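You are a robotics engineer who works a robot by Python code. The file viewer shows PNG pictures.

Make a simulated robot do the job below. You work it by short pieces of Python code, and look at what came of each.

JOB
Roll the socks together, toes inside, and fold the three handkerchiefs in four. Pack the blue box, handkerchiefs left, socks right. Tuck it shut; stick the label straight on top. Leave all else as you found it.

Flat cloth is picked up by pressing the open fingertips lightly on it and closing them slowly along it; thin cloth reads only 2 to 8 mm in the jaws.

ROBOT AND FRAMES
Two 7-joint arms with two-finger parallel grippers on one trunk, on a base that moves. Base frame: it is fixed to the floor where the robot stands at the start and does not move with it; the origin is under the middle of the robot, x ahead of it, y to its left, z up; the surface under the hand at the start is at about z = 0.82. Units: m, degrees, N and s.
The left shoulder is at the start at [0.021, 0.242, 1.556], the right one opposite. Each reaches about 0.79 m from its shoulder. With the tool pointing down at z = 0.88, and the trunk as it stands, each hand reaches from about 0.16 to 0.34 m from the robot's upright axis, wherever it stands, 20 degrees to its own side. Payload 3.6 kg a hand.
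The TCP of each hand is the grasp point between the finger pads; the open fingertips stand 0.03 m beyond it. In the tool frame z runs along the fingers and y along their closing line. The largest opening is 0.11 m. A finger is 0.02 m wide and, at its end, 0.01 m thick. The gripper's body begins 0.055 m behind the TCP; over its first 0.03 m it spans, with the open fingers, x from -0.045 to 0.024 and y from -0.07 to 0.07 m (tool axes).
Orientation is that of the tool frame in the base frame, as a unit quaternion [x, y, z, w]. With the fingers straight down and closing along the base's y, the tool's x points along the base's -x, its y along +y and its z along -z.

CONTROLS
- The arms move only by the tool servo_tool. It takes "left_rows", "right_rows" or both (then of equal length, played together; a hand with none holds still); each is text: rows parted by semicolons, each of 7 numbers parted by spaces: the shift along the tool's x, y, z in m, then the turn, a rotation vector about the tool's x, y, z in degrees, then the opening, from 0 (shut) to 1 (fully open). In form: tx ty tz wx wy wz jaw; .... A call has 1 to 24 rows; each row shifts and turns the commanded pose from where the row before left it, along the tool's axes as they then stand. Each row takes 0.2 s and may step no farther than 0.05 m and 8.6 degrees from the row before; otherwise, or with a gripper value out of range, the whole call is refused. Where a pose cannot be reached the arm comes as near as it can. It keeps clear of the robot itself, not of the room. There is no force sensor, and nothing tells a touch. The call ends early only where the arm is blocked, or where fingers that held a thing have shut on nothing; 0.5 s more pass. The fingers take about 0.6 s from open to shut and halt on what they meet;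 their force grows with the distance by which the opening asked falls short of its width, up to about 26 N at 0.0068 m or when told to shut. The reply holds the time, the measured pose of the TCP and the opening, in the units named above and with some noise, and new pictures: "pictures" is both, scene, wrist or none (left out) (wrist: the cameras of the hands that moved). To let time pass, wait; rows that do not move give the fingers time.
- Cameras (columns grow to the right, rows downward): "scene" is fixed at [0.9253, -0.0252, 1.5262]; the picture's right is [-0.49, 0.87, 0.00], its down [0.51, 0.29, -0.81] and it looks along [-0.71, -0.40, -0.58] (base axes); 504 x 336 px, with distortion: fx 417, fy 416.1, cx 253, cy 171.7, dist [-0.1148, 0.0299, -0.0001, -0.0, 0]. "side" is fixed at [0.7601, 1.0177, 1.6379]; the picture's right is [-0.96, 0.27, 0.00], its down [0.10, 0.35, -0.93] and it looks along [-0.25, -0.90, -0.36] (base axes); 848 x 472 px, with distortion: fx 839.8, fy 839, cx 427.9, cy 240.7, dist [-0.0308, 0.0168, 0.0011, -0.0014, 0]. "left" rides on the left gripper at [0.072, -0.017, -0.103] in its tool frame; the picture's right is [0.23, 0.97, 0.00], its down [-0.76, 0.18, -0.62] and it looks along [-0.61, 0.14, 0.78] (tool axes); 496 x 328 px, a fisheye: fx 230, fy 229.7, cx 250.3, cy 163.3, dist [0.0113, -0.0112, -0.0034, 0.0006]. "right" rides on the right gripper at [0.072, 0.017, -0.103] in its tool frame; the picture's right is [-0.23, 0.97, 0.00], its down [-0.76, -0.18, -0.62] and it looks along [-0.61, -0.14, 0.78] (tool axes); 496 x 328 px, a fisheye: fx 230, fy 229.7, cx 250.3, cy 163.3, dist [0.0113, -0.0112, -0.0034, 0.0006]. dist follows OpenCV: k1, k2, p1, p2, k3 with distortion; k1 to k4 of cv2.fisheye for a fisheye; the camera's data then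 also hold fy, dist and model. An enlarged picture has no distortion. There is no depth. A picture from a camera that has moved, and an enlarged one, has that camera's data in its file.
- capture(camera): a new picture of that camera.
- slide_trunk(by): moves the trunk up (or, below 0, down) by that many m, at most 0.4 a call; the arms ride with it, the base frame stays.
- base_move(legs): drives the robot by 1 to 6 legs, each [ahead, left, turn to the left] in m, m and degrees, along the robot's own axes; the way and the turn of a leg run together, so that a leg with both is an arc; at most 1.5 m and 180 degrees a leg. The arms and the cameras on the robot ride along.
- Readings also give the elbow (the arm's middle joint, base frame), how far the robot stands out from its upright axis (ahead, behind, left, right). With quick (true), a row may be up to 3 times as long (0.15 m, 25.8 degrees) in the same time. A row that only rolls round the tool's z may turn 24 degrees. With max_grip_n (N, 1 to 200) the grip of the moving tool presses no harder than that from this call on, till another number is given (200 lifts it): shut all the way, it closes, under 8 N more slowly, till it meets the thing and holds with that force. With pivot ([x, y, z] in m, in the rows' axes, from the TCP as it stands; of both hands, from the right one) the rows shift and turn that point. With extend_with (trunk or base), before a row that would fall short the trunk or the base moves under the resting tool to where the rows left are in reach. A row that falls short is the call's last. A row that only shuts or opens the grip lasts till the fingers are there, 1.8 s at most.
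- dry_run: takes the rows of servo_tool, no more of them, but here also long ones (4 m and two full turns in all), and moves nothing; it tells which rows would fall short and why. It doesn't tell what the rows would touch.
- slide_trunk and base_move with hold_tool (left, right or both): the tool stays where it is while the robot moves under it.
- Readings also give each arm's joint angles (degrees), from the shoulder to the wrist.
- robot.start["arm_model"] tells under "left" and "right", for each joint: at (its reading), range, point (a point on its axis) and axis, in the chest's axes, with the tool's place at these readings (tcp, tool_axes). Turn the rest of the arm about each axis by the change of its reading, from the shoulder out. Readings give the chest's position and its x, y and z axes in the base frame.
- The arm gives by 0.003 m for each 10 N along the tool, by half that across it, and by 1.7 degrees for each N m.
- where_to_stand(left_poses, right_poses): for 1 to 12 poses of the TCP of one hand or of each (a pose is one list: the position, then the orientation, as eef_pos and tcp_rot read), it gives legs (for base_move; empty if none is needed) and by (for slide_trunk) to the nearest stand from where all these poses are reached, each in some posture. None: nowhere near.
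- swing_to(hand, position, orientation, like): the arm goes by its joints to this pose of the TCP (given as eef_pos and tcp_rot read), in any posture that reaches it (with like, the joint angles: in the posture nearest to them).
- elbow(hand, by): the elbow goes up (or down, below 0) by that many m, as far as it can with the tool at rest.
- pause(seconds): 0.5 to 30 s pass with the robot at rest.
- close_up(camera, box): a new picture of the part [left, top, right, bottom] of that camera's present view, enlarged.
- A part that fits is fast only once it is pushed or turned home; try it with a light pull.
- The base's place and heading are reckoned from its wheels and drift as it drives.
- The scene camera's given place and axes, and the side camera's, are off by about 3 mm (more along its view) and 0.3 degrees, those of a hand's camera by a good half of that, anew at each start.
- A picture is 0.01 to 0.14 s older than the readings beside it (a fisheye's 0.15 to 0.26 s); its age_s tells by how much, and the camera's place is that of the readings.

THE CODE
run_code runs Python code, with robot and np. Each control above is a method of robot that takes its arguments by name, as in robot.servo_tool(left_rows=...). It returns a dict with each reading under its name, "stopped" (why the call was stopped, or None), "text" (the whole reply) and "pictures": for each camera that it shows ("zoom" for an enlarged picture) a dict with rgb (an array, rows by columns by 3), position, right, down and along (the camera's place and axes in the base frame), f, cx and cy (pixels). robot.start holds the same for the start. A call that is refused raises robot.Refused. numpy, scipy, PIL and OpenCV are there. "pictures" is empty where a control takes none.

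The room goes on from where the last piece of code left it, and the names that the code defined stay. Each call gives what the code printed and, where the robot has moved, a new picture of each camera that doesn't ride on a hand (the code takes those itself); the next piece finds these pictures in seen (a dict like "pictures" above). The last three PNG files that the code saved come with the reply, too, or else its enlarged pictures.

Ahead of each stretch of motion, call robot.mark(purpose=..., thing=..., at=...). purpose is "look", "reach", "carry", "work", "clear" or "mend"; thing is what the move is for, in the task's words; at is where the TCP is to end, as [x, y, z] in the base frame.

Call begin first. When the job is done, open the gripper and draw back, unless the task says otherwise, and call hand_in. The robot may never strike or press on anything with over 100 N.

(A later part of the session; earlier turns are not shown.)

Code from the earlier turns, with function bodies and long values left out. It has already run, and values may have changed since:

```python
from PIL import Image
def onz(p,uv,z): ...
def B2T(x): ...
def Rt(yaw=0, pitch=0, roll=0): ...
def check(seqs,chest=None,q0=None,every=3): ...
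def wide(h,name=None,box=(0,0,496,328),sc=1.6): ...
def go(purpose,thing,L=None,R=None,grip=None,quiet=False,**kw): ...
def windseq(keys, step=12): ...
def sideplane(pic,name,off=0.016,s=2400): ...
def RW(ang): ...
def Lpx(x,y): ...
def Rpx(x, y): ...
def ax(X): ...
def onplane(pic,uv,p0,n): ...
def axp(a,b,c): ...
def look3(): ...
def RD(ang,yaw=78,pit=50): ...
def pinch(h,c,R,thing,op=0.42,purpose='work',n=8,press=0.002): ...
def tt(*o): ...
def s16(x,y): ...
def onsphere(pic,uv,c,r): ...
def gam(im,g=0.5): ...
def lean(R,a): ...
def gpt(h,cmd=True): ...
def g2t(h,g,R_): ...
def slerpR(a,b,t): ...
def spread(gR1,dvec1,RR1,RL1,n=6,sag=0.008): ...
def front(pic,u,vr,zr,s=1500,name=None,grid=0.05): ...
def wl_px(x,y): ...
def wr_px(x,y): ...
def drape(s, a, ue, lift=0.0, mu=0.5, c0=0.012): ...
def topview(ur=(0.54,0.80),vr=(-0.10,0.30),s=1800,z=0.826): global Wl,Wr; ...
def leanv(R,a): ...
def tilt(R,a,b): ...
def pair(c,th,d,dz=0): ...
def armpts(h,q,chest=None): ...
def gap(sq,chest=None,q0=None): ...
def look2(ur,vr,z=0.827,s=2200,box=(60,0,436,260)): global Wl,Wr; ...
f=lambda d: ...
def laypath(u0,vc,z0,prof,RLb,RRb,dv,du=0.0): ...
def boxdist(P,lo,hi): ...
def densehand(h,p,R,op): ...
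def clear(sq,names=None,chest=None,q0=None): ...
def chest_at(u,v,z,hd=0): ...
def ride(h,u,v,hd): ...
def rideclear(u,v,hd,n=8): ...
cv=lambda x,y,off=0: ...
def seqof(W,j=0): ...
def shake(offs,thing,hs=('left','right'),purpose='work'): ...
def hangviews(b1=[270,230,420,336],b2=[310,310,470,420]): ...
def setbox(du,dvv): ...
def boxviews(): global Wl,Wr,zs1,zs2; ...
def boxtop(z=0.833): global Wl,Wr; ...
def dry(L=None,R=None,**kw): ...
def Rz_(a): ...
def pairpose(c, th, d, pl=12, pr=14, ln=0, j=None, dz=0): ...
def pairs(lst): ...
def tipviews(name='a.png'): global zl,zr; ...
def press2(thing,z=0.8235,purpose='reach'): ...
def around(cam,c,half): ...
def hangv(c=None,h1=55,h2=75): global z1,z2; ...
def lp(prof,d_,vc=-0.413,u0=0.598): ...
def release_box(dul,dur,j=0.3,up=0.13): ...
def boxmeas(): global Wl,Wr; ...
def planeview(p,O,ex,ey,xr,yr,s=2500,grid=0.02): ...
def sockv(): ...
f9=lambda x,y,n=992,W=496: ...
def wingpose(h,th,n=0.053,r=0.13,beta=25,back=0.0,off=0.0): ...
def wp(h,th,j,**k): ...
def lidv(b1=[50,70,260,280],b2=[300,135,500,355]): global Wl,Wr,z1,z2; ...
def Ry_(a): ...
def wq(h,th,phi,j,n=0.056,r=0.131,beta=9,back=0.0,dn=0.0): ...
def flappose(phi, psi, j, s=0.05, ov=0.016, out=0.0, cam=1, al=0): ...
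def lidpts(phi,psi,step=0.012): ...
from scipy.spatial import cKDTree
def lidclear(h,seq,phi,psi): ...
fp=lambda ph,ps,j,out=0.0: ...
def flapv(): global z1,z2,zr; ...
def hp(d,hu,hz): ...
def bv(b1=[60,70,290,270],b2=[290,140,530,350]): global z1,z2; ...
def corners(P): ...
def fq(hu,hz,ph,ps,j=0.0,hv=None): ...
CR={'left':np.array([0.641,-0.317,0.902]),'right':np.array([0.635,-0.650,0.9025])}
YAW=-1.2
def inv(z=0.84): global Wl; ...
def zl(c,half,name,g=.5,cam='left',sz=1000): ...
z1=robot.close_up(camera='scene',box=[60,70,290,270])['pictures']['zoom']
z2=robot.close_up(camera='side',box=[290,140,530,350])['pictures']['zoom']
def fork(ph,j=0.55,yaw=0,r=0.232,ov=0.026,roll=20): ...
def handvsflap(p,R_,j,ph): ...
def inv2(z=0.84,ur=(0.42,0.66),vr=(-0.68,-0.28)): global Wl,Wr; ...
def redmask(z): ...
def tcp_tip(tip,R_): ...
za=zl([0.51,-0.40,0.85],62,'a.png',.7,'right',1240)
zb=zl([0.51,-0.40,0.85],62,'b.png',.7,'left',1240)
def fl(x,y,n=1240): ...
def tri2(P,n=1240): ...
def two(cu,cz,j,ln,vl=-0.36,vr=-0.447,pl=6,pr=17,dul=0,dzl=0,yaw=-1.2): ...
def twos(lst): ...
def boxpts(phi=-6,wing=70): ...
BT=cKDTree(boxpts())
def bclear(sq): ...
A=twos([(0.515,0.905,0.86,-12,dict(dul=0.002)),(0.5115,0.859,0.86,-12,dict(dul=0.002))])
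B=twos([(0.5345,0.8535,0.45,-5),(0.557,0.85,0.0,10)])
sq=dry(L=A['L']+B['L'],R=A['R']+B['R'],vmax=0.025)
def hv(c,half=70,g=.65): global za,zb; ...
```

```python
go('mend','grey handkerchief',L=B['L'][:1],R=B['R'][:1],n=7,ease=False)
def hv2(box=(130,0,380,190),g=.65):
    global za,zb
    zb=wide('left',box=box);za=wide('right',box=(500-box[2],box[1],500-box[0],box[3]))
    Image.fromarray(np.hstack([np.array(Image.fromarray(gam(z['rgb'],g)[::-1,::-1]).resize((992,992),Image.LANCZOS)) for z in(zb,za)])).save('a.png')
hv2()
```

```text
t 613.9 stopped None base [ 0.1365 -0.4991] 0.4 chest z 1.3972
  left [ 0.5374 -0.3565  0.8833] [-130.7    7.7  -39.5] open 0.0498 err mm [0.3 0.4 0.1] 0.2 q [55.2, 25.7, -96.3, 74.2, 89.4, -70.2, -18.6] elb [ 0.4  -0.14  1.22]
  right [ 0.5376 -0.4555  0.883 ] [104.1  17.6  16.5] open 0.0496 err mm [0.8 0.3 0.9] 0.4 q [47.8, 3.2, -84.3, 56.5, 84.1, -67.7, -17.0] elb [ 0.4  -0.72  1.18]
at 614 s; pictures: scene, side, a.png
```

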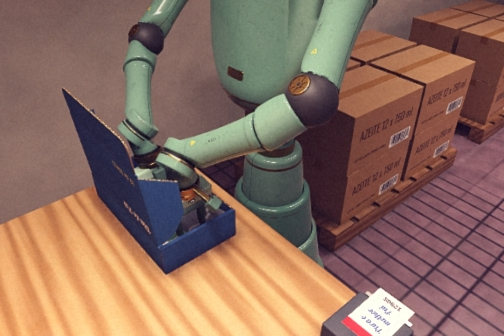

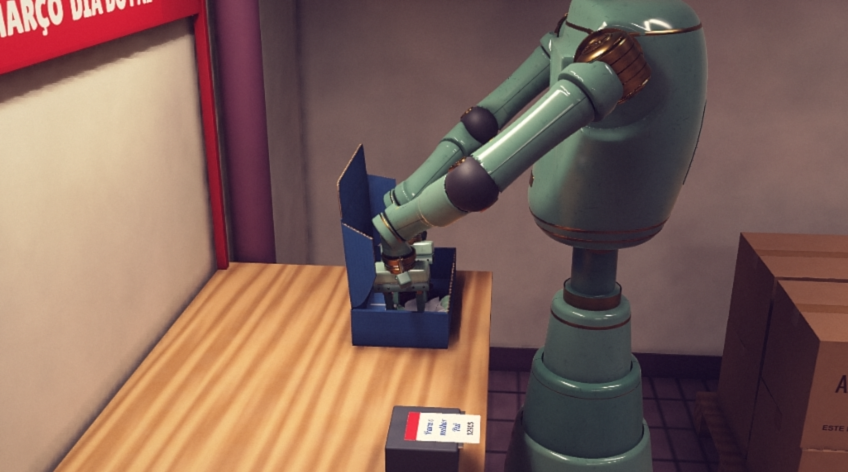

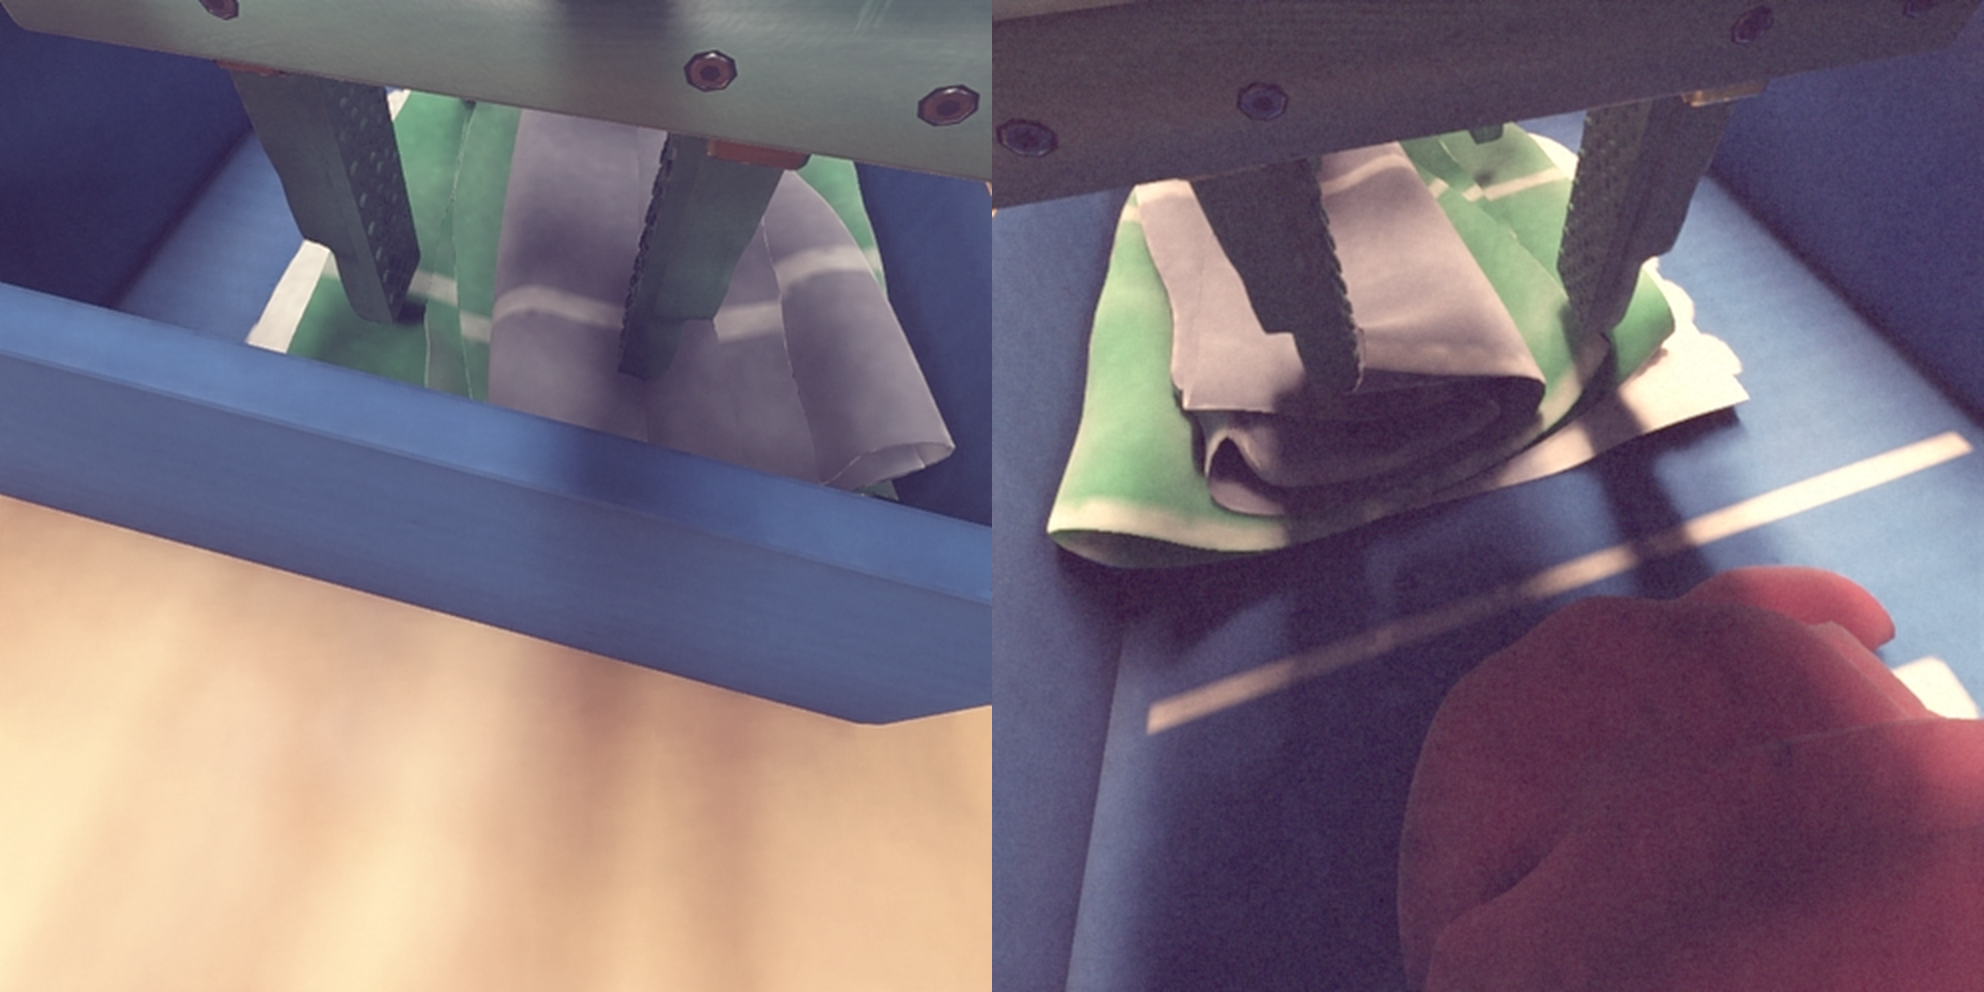

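```python
B2=twos([(0.5475,0.851,0.21,2),(0.558,0.849,0.0,9)])
go('mend','grey handkerchief',**B2,n=8,ease=False)
hv2((160,10,350,160))
```

```text
t 616.2 stopped None base [ 0.1365 -0.4991] 0.4 chest z 1.3971
  left [ 0.5543 -0.3563  0.8781] [-35.3  10.8  56.5] open 0.0 err mm [ 0.9  0.5 -0.4] 0.2 q [53.0, 28.3, -96.7, 80.1, 68.0, -61.3, -10.1] elb [ 0.39 -0.13  1.21]
  right [ 0.5541 -0.4552  0.8778] [ 61.7  19.5 -28.1] open 0.0107 err mm [0.8 0.4 0.5] 0.5 q [47.7, 5.9, -89.6, 63.2, 64.6, -57.1, -8.5] elb [ 0.39 -0.74  1.18]
at 616 s; pictures: scene, side, a.png
```

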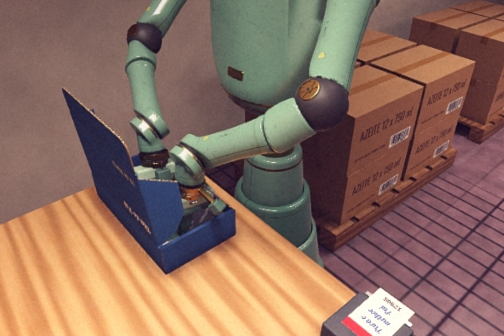

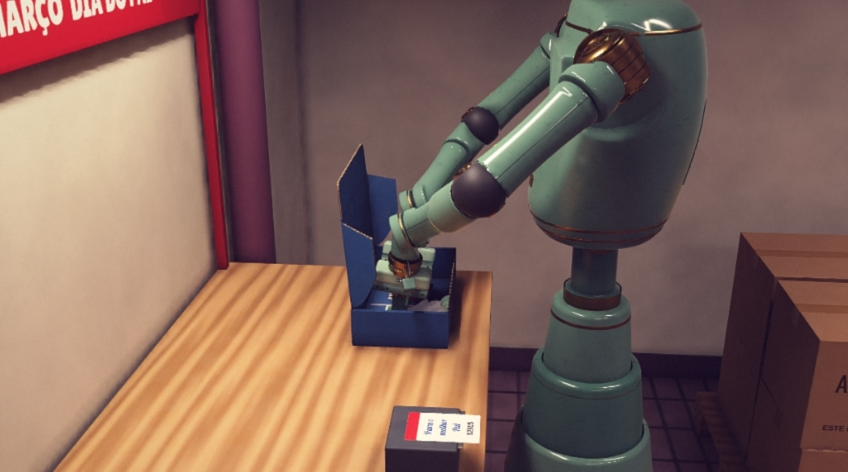

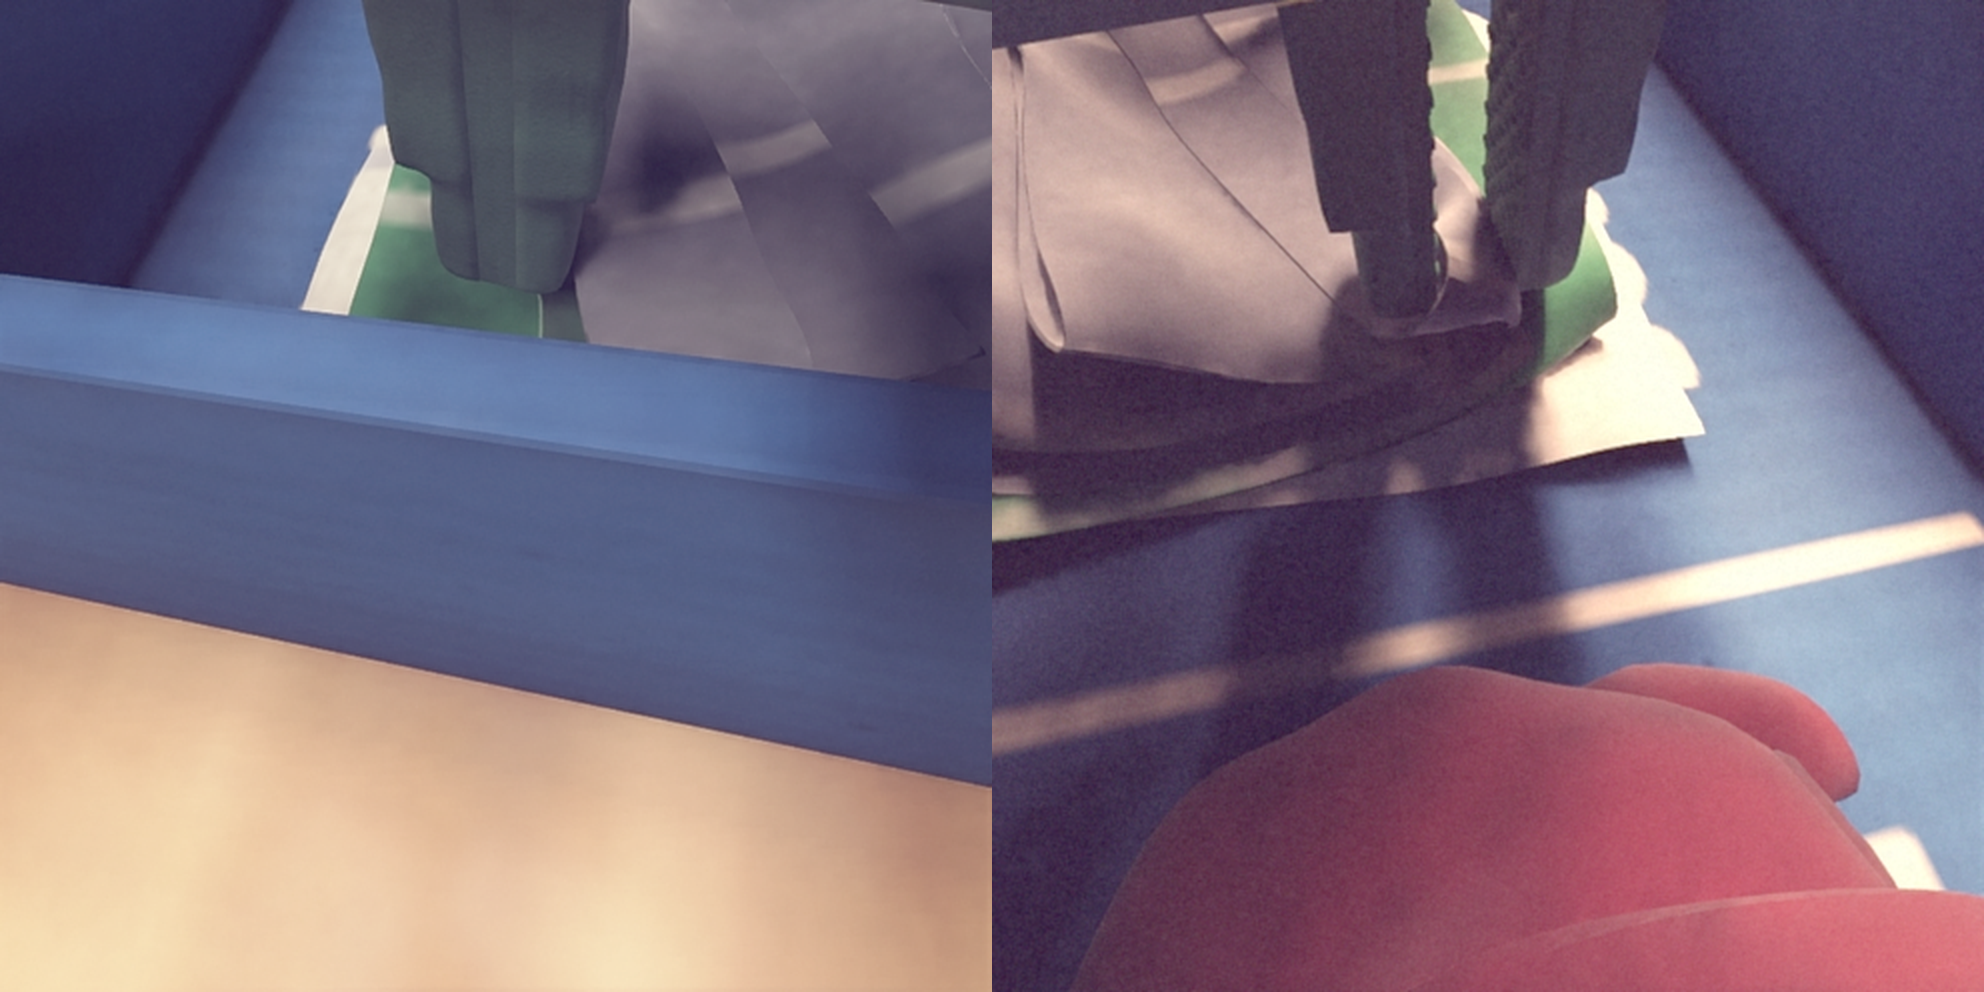

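```python
l1,r1=two(0.553,0.872,0.0,9);l2,r2=two(0.55,0.895,0.0,9)
lo=two(0.54,0.905,0.55,9)[0]
go('mend','grey handkerchief',L=[l1,lo],R=[r1,r2],vmax=0.015)
hv2((130,0,380,190))
zc=zl([0.53,-0.40,0.88],32,'c.png',.6,'scene',1200)
```

```text
t 617.7 stopped None base [ 0.1365 -0.4991] 0.4 chest z 1.3969
  left [ 0.5359 -0.3558  0.9347] [-34.7  10.9  57.1] open 0.0602 err mm [0.5 1.  0.2] 0.2 q [58.2, 34.5, -97.8, 95.7, 70.0, -69.5, -0.3] elb [ 0.39 -0.1   1.24]
  right [ 0.5461 -0.4567  0.9237] [ 61.7  19.5 -28.1] open 0.0107 err mm [ 0.8 -1.   0.4] 0.5 q [50.5, 10.4, -88.7, 76.3, 65.9, -65.9, 0.5] elb [ 0.4  -0.76  1.19]
at 618 s; pictures: scene, side, a.png, c.png
```

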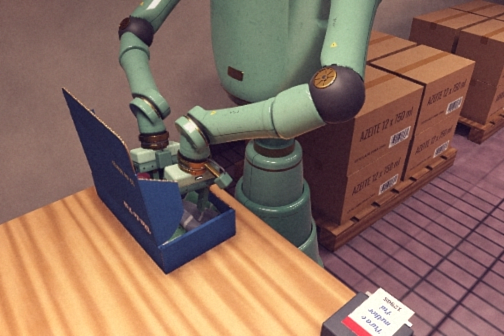

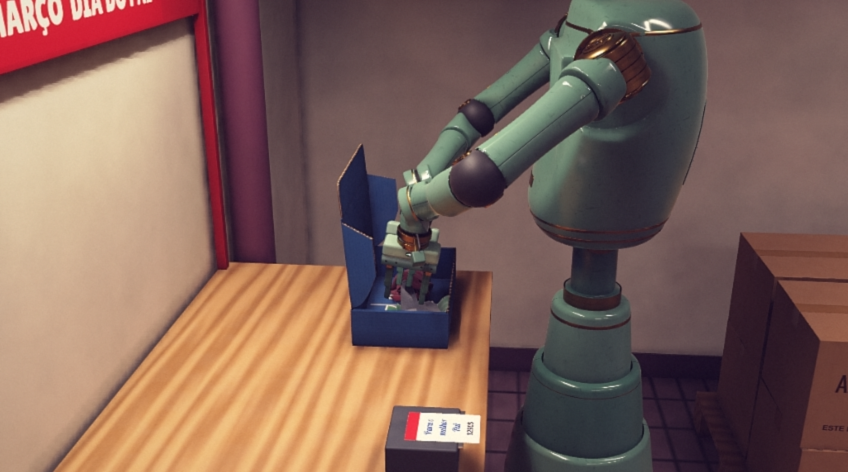

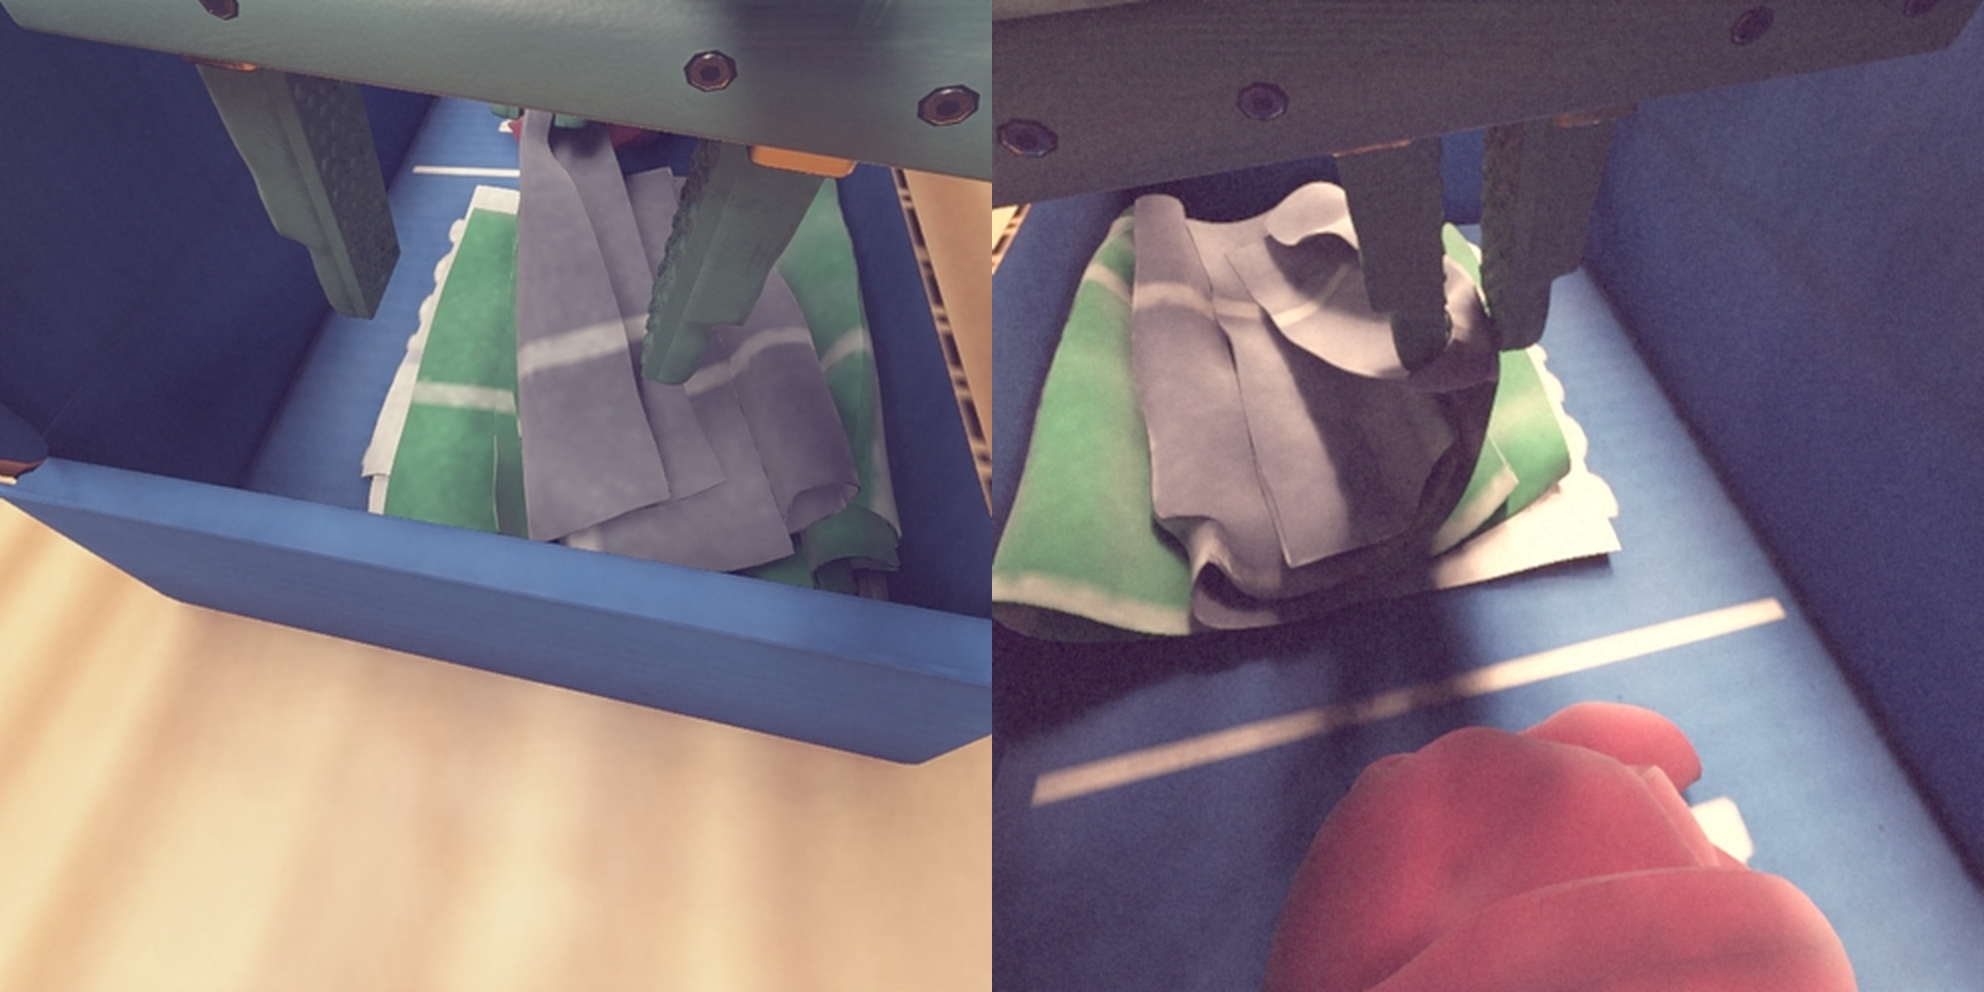

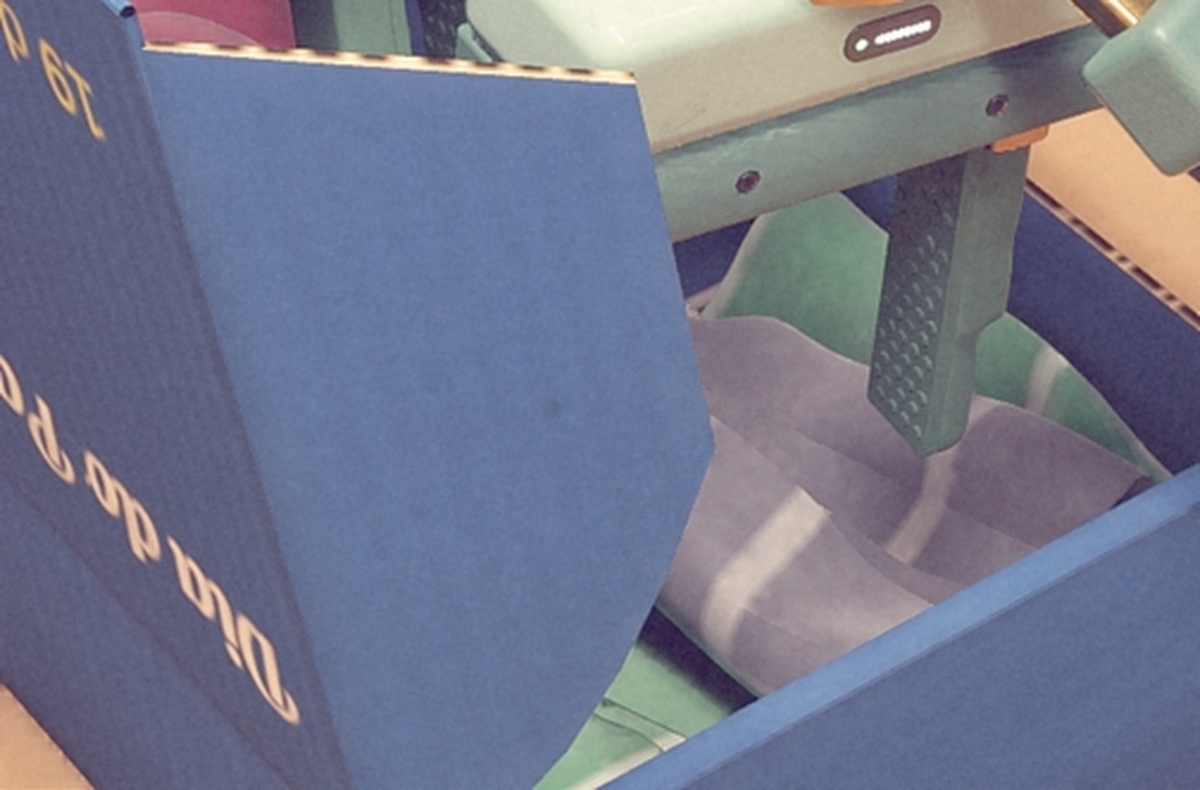

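```python
za=zl([0.53,-0.37,0.865],42,'a.png',.6,'right',992);zb=zl([0.53,-0.37,0.865],62,'b.png',.6,'left',992)
```

```text
at 618 s; pictures: a.png, b.png
```

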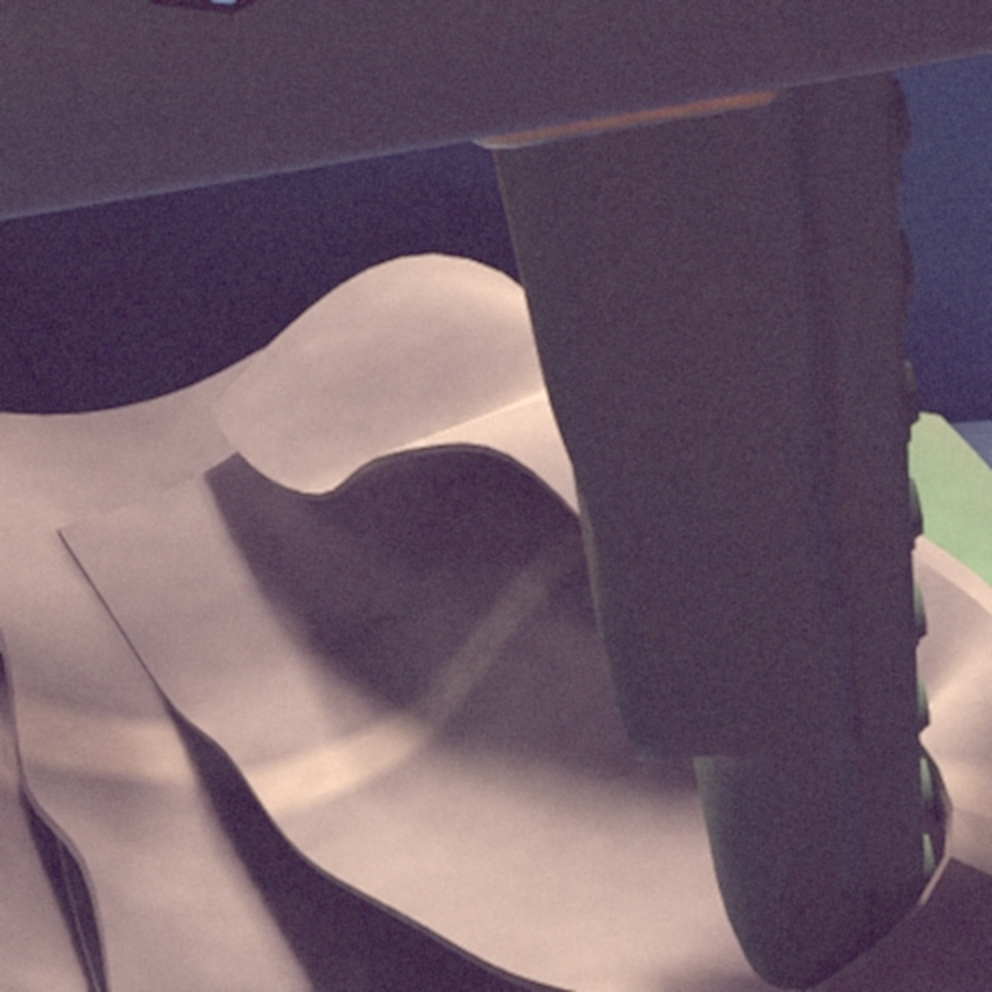

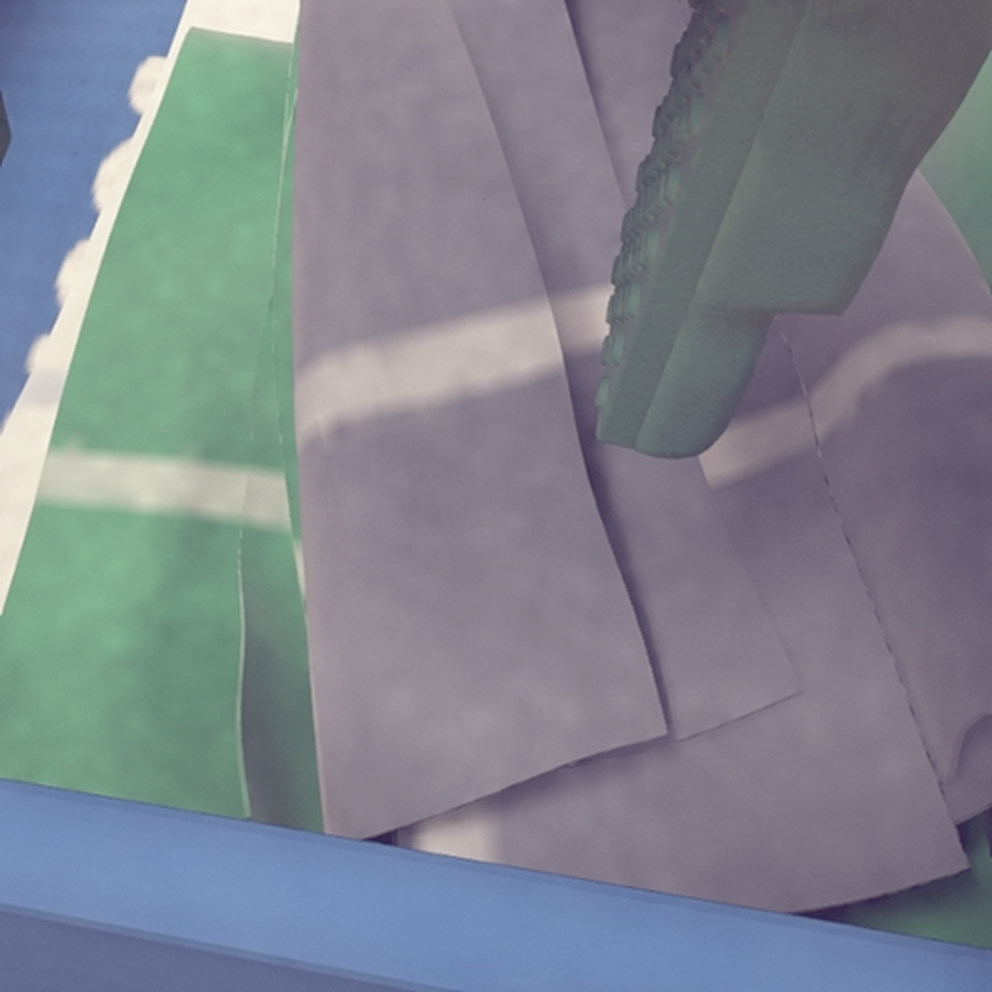

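```python
X=tri2({'L1 corner':((213,405),(667,733)),'L2 corner':((59,532),(802,690)),'L1 stripe':((440,432),(556,332))},992)
for z in(0.865,0.875): print(B2T(onz(zb,fl(295,400,992),z)),B2T(onz(zb,fl(315,750,992),z)))
```

```text
L1 corner [ 0.5048 -0.3431  0.8573] [0.0011, 0.0011]
L2 corner [ 0.4907 -0.3527  0.8506] [0.0011, 0.0011]
L1 stripe [ 0.5215 -0.378   0.8763] [0.0015, 0.0015]
[ 0.5506 -0.3727  0.865 ] [ 0.54   -0.3329  0.865 ]
[ 0.5479 -0.3665  0.875 ] [ 0.538  -0.3291  0.875 ]
at 618 s; pictures: none, as the robot has not moved
```

```python
l1=two(0.532,0.859,0.55,4,vl=-0.367)[0];l2=two(0.536,0.858,0.0,4,vl=-0.367)[0]
go('mend','grey handkerchief',L=[l1],vmax=0.025,quiet=True)
go('mend','grey handkerchief',L=[l2],n=6,ease=False)
hv2((160,10,350,160))
```

```text
t 630.4 stopped None base [ 0.1365 -0.4991] 0.4 chest z 1.3969
  left [ 0.5345 -0.3633  0.8874] [-58.2   7.2  33.3] open 0.0035 err mm [ 0.5  0.5 -0.4] 0.1 q [54.7, 28.5, -98.0, 83.0, 74.6, -65.4, -8.8] elb [ 0.39 -0.13  1.22]
  right [ 0.5458 -0.4557  0.9239] [ 61.7  19.5 -28.1] open 0.0107 err mm [ 0.4 -0.   0.6] 0.4 q [50.5, 10.3, -88.7, 76.2, 65.9, -66.0, 0.5] elb [ 0.4  -0.76  1.19]
at 630 s; pictures: scene, side, a.png
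```

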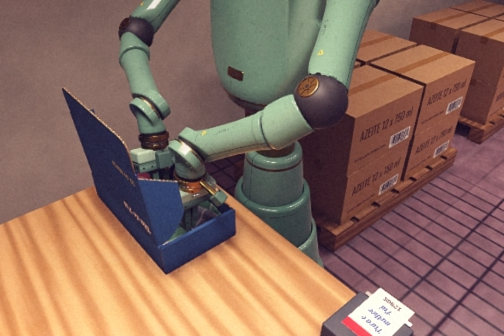

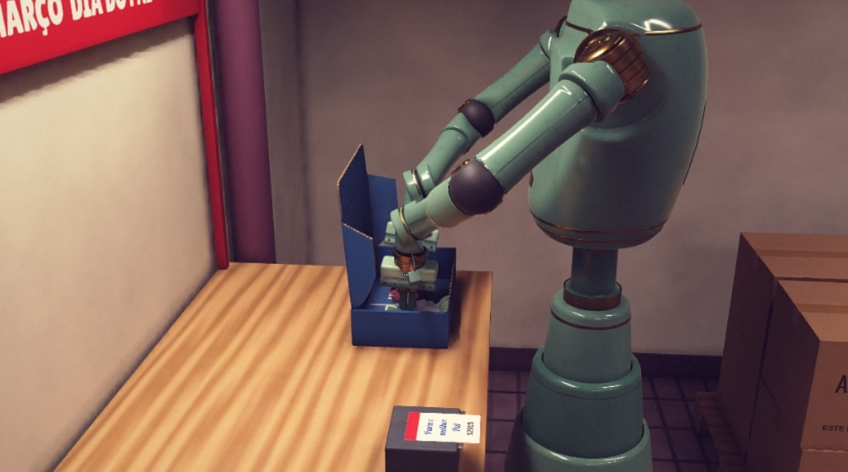

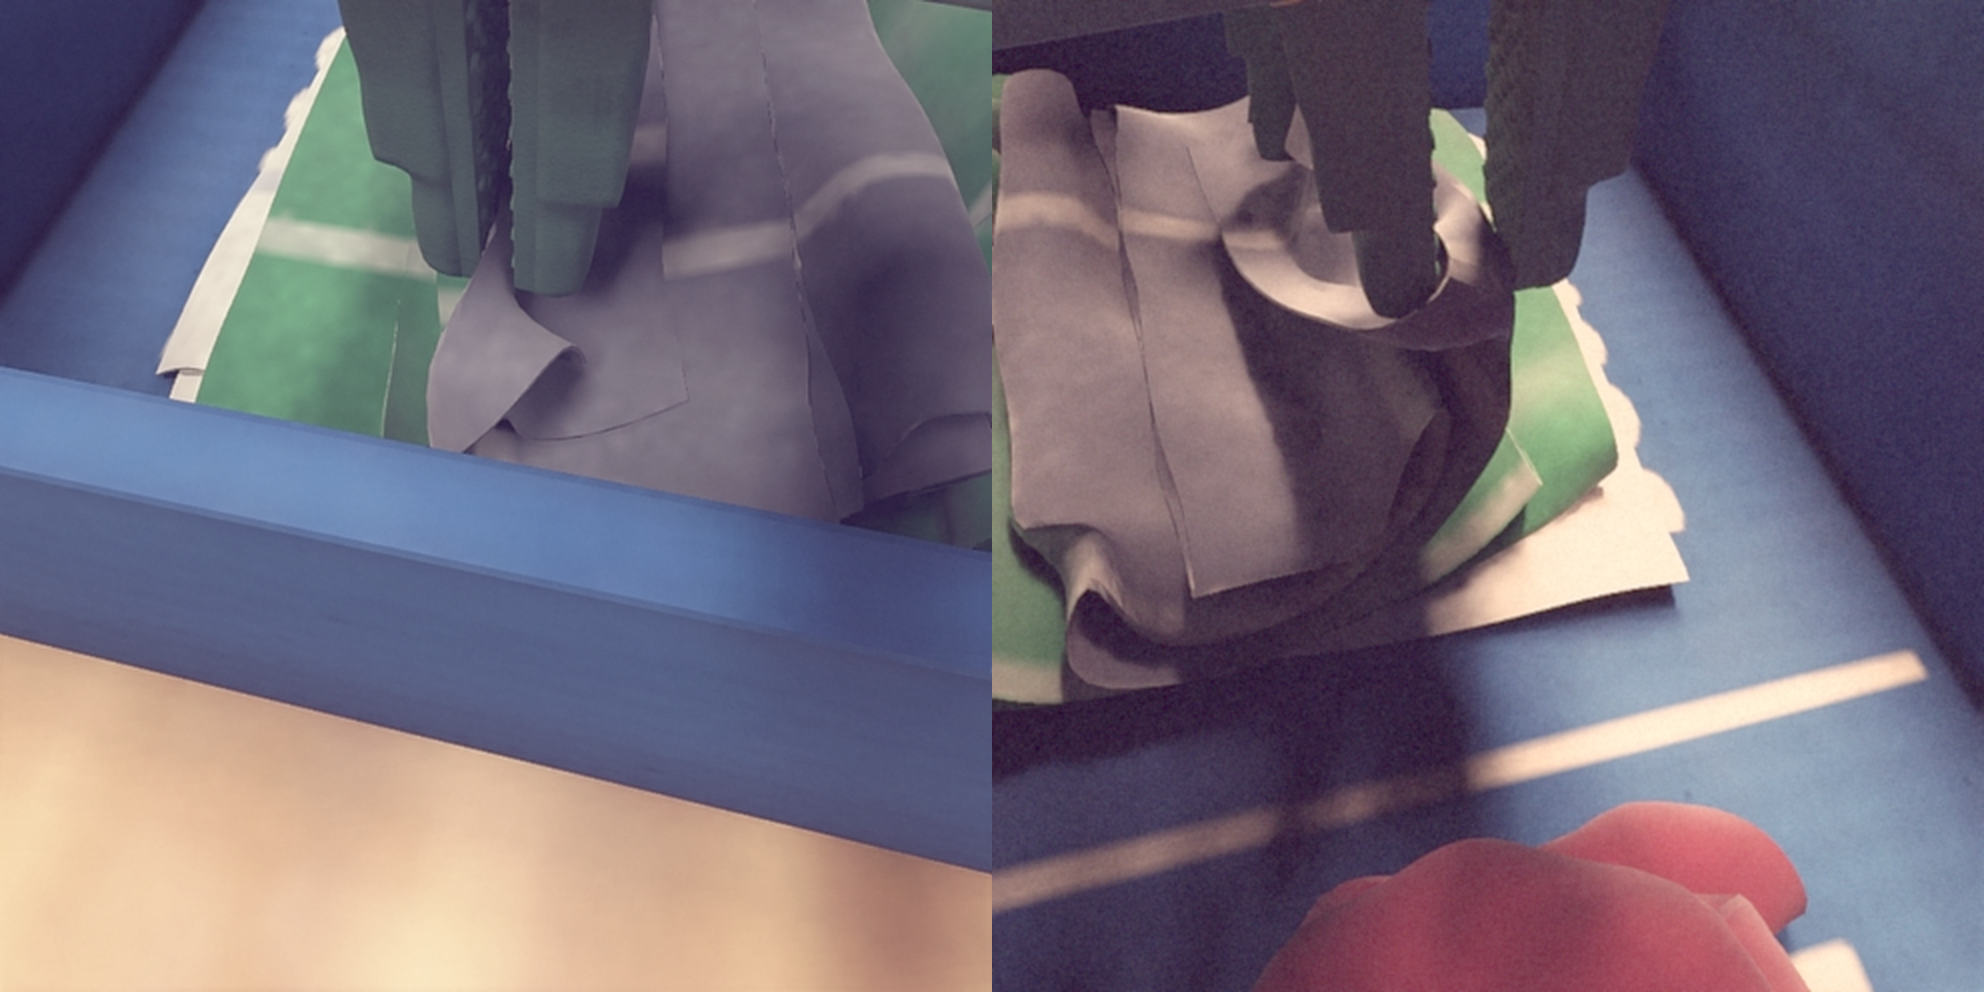

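```python
kw=dict(vl=-0.363,vr=-0.449,pl=8,pr=15)
A=twos([(0.54,0.91,0.0,10,kw),(0.525,0.98,0.0,20,kw),(0.52,1.06,0.0,30,kw)])
sq=dry(**A);gap(sq);bclear(sq);check(sq,every=0)
A2=twos([(0.52,1.12,0.0,40,kw),(0.52,1.19,0.0,50,kw)])
sq=dry(L=A['L']+A2['L'],R=A['R']+A2['R']);gap(sq);check(sq,every=4)
```

```text
every row is in reach
gaps arm-arm, arm-hand, hand-hand [0.046 0.034 0.03 ] [0 0 7]
left [0.031 0.03  0.029 0.036 0.046 0.071 0.085 0.087]
right [0.039 0.05  0.067 0.082 0.095 0.107 0.118 0.123]
left worst 0.0001
right worst 0.0
left hand would fall short: row 9, 10 (row 9: joint 4 at its end (1 is at the shoulder); short by 0.029 m and 4.0 degrees; the last pose is in reach with the trunk moved by 0.1 m; with extend_with the robot looks for a place from which the rows are in reach)
gaps arm-arm, arm-hand, hand-hand [0.046 0.034 0.03 ] [ 0  0 10]
left 0 [ 0.534 -0.364  0.888] [ 55.  28. -98.  83.  75. -65.  -9.] 0.0 [ 0.39 -0.13  1.22]
left 4 [ 0.514 -0.359  1.011] [ 61.  43. -97. 117.  59. -78.  15.] 0.0001 [ 0.37 -0.06  1.27]
left 8 [ 0.5   -0.358  1.155] [  68.   48.  -92.  142.   55. -102.   34.] 0.0068 [ 0.37 -0.04  1.3 ]
left 10 [ 0.497 -0.358  1.209] [  69.   47.  -86.  142.   58. -113.   37.] 0.0481 [ 0.38 -0.04  1.31]
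left worst 0.0481
right 0 [ 0.545 -0.456  0.923] [ 51.  10. -89.  76.  66. -66.   0.] 0.0 [ 0.4  -0.76  1.19]
right 4 [ 0.511 -0.457  1.03 ] [ 56.  16. -90. 106.  57. -90.  28.] 0.0001 [ 0.42 -0.79  1.22]
right 8 [ 0.5   -0.456  1.16 ] [  63.   14.  -88.  125.   60. -119.   47.] 0.0001 [ 0.44 -0.78  1.25]
right 10 [ 0.498 -0.456  1.209] [  66.   12.  -86.  130.   64. -131.   53.] 0.0001 [ 0.45 -0.77  1.26]
right worst 0.0001
at 630 s; pictures: scene, side
```

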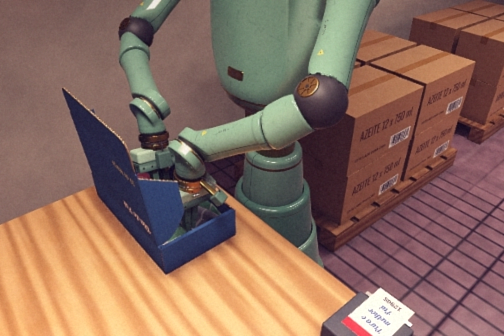

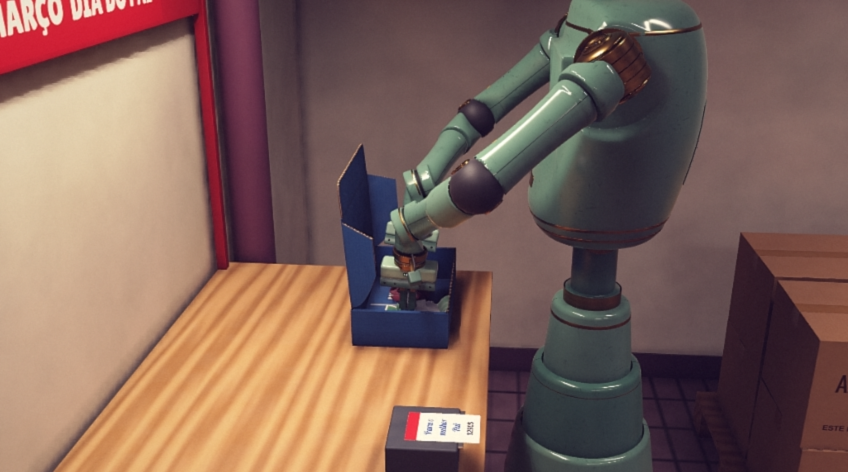

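```python
A=twos([(0.54,0.91,0.0,10,kw),(0.535,0.98,0.0,20,kw),(0.54,1.06,0.0,32,kw),(0.555,1.12,0.0,42,kw),(0.575,1.18,0.0,52,kw)])
sq=dry(**A);gap(sq);bclear(sq);check(sq,every=4)
```

```text
every row is in reach
gaps arm-arm, arm-hand, hand-hand [0.046 0.034 0.03 ] [0 0 9]
left [0.031 0.03  0.03  0.038 0.057 0.073 0.077 0.092 0.093 0.091]
right [0.039 0.052 0.069 0.082 0.093 0.104 0.104 0.097 0.09  0.088]
left 0 [ 0.534 -0.364  0.888] [ 55.  28. -98.  83.  75. -65.  -9.] 0.0 [ 0.39 -0.13  1.22]
left 4 [ 0.525 -0.359  1.025] [ 62.  43. -96. 118.  58. -79.  16.] 0.0001 [ 0.38 -0.06  1.27]
left 8 [ 0.545 -0.358  1.18 ] [ 70.  48. -90. 138.  50. -98.  29.] 0.0 [ 0.38 -0.04  1.31]
left 9 [ 0.552 -0.358  1.198] [ 72.  48. -89. 139.  49. -99.  29.] 0.0 [ 0.38 -0.04  1.32]
left worst 0.0001
right 0 [ 0.545 -0.456  0.923] [ 51.  10. -89.  76.  66. -66.   0.] 0.0 [ 0.4  -0.76  1.19]
right 4 [ 0.525 -0.457  1.043] [ 57.  16. -90. 106.  57. -90.  28.] 0.0001 [ 0.42 -0.79  1.22]
right 8 [ 0.546 -0.456  1.181] [  66.   15.  -87.  121.   54. -113.   39.] 0.0 [ 0.45 -0.79  1.27]
right 9 [ 0.552 -0.456  1.198] [  68.   15.  -86.  121.   53. -114.   39.] 0.0 [ 0.45 -0.79  1.27]
right worst 0.0001
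at 630 s; pictures: scene, side
```

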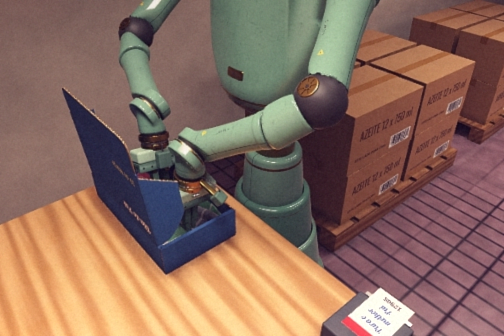

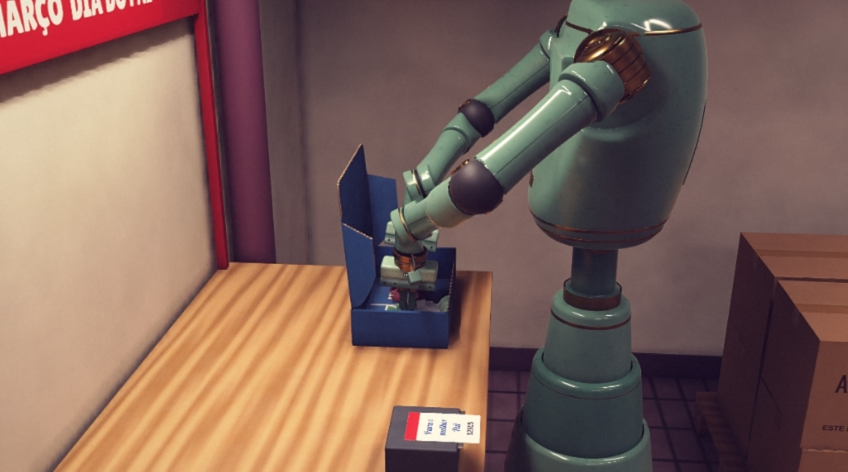

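```python
go('mend','grey handkerchief',**A,vmax=0.03)
def hang(c,h1=60,h2=85):
    global z1,z2
    z1=around('scene',c,h1);z2=around('side',c,h2)
    A=np.array(Image.fromarray(gam(z1['rgb'],.7)).resize((1100,725),Image.LANCZOS))[:,150:950];B=np.array(Image.fromarray(gam(z2['rgb'],.6)).resize((1295,725),Image.LANCZOS))[:,250:1050]
    Image.fromarray(np.hstack([A,B])).save('c.png')
hang([0.56,-0.40,1.03],70,85);hv2((130,0,380,190))
```

```text
t 633.3 stopped None base [ 0.1364 -0.4991] 0.4 chest z 1.3977
  left [ 0.5531 -0.3574  1.1983] [-11.5  52.3  84. ] open 0.003 err mm [1.4 0.9 0. ] 0.4 q [70.2, 48.2, -87.5, 139.0, 49.3, -98.5, 27.5] elb [ 0.38 -0.04  1.32]
  right [ 0.5512 -0.4564  1.1993] [ 17.   53.9 -78.7] open 0.0106 err mm [-0.8 -0.1  1.5] 0.7 q [67.1, 14.4, -86.1, 121.4, 52.7, -115.2, 40.1] elb [ 0.45 -0.78  1.27]
at 634 s; pictures: scene, side, c.png, a.png
```

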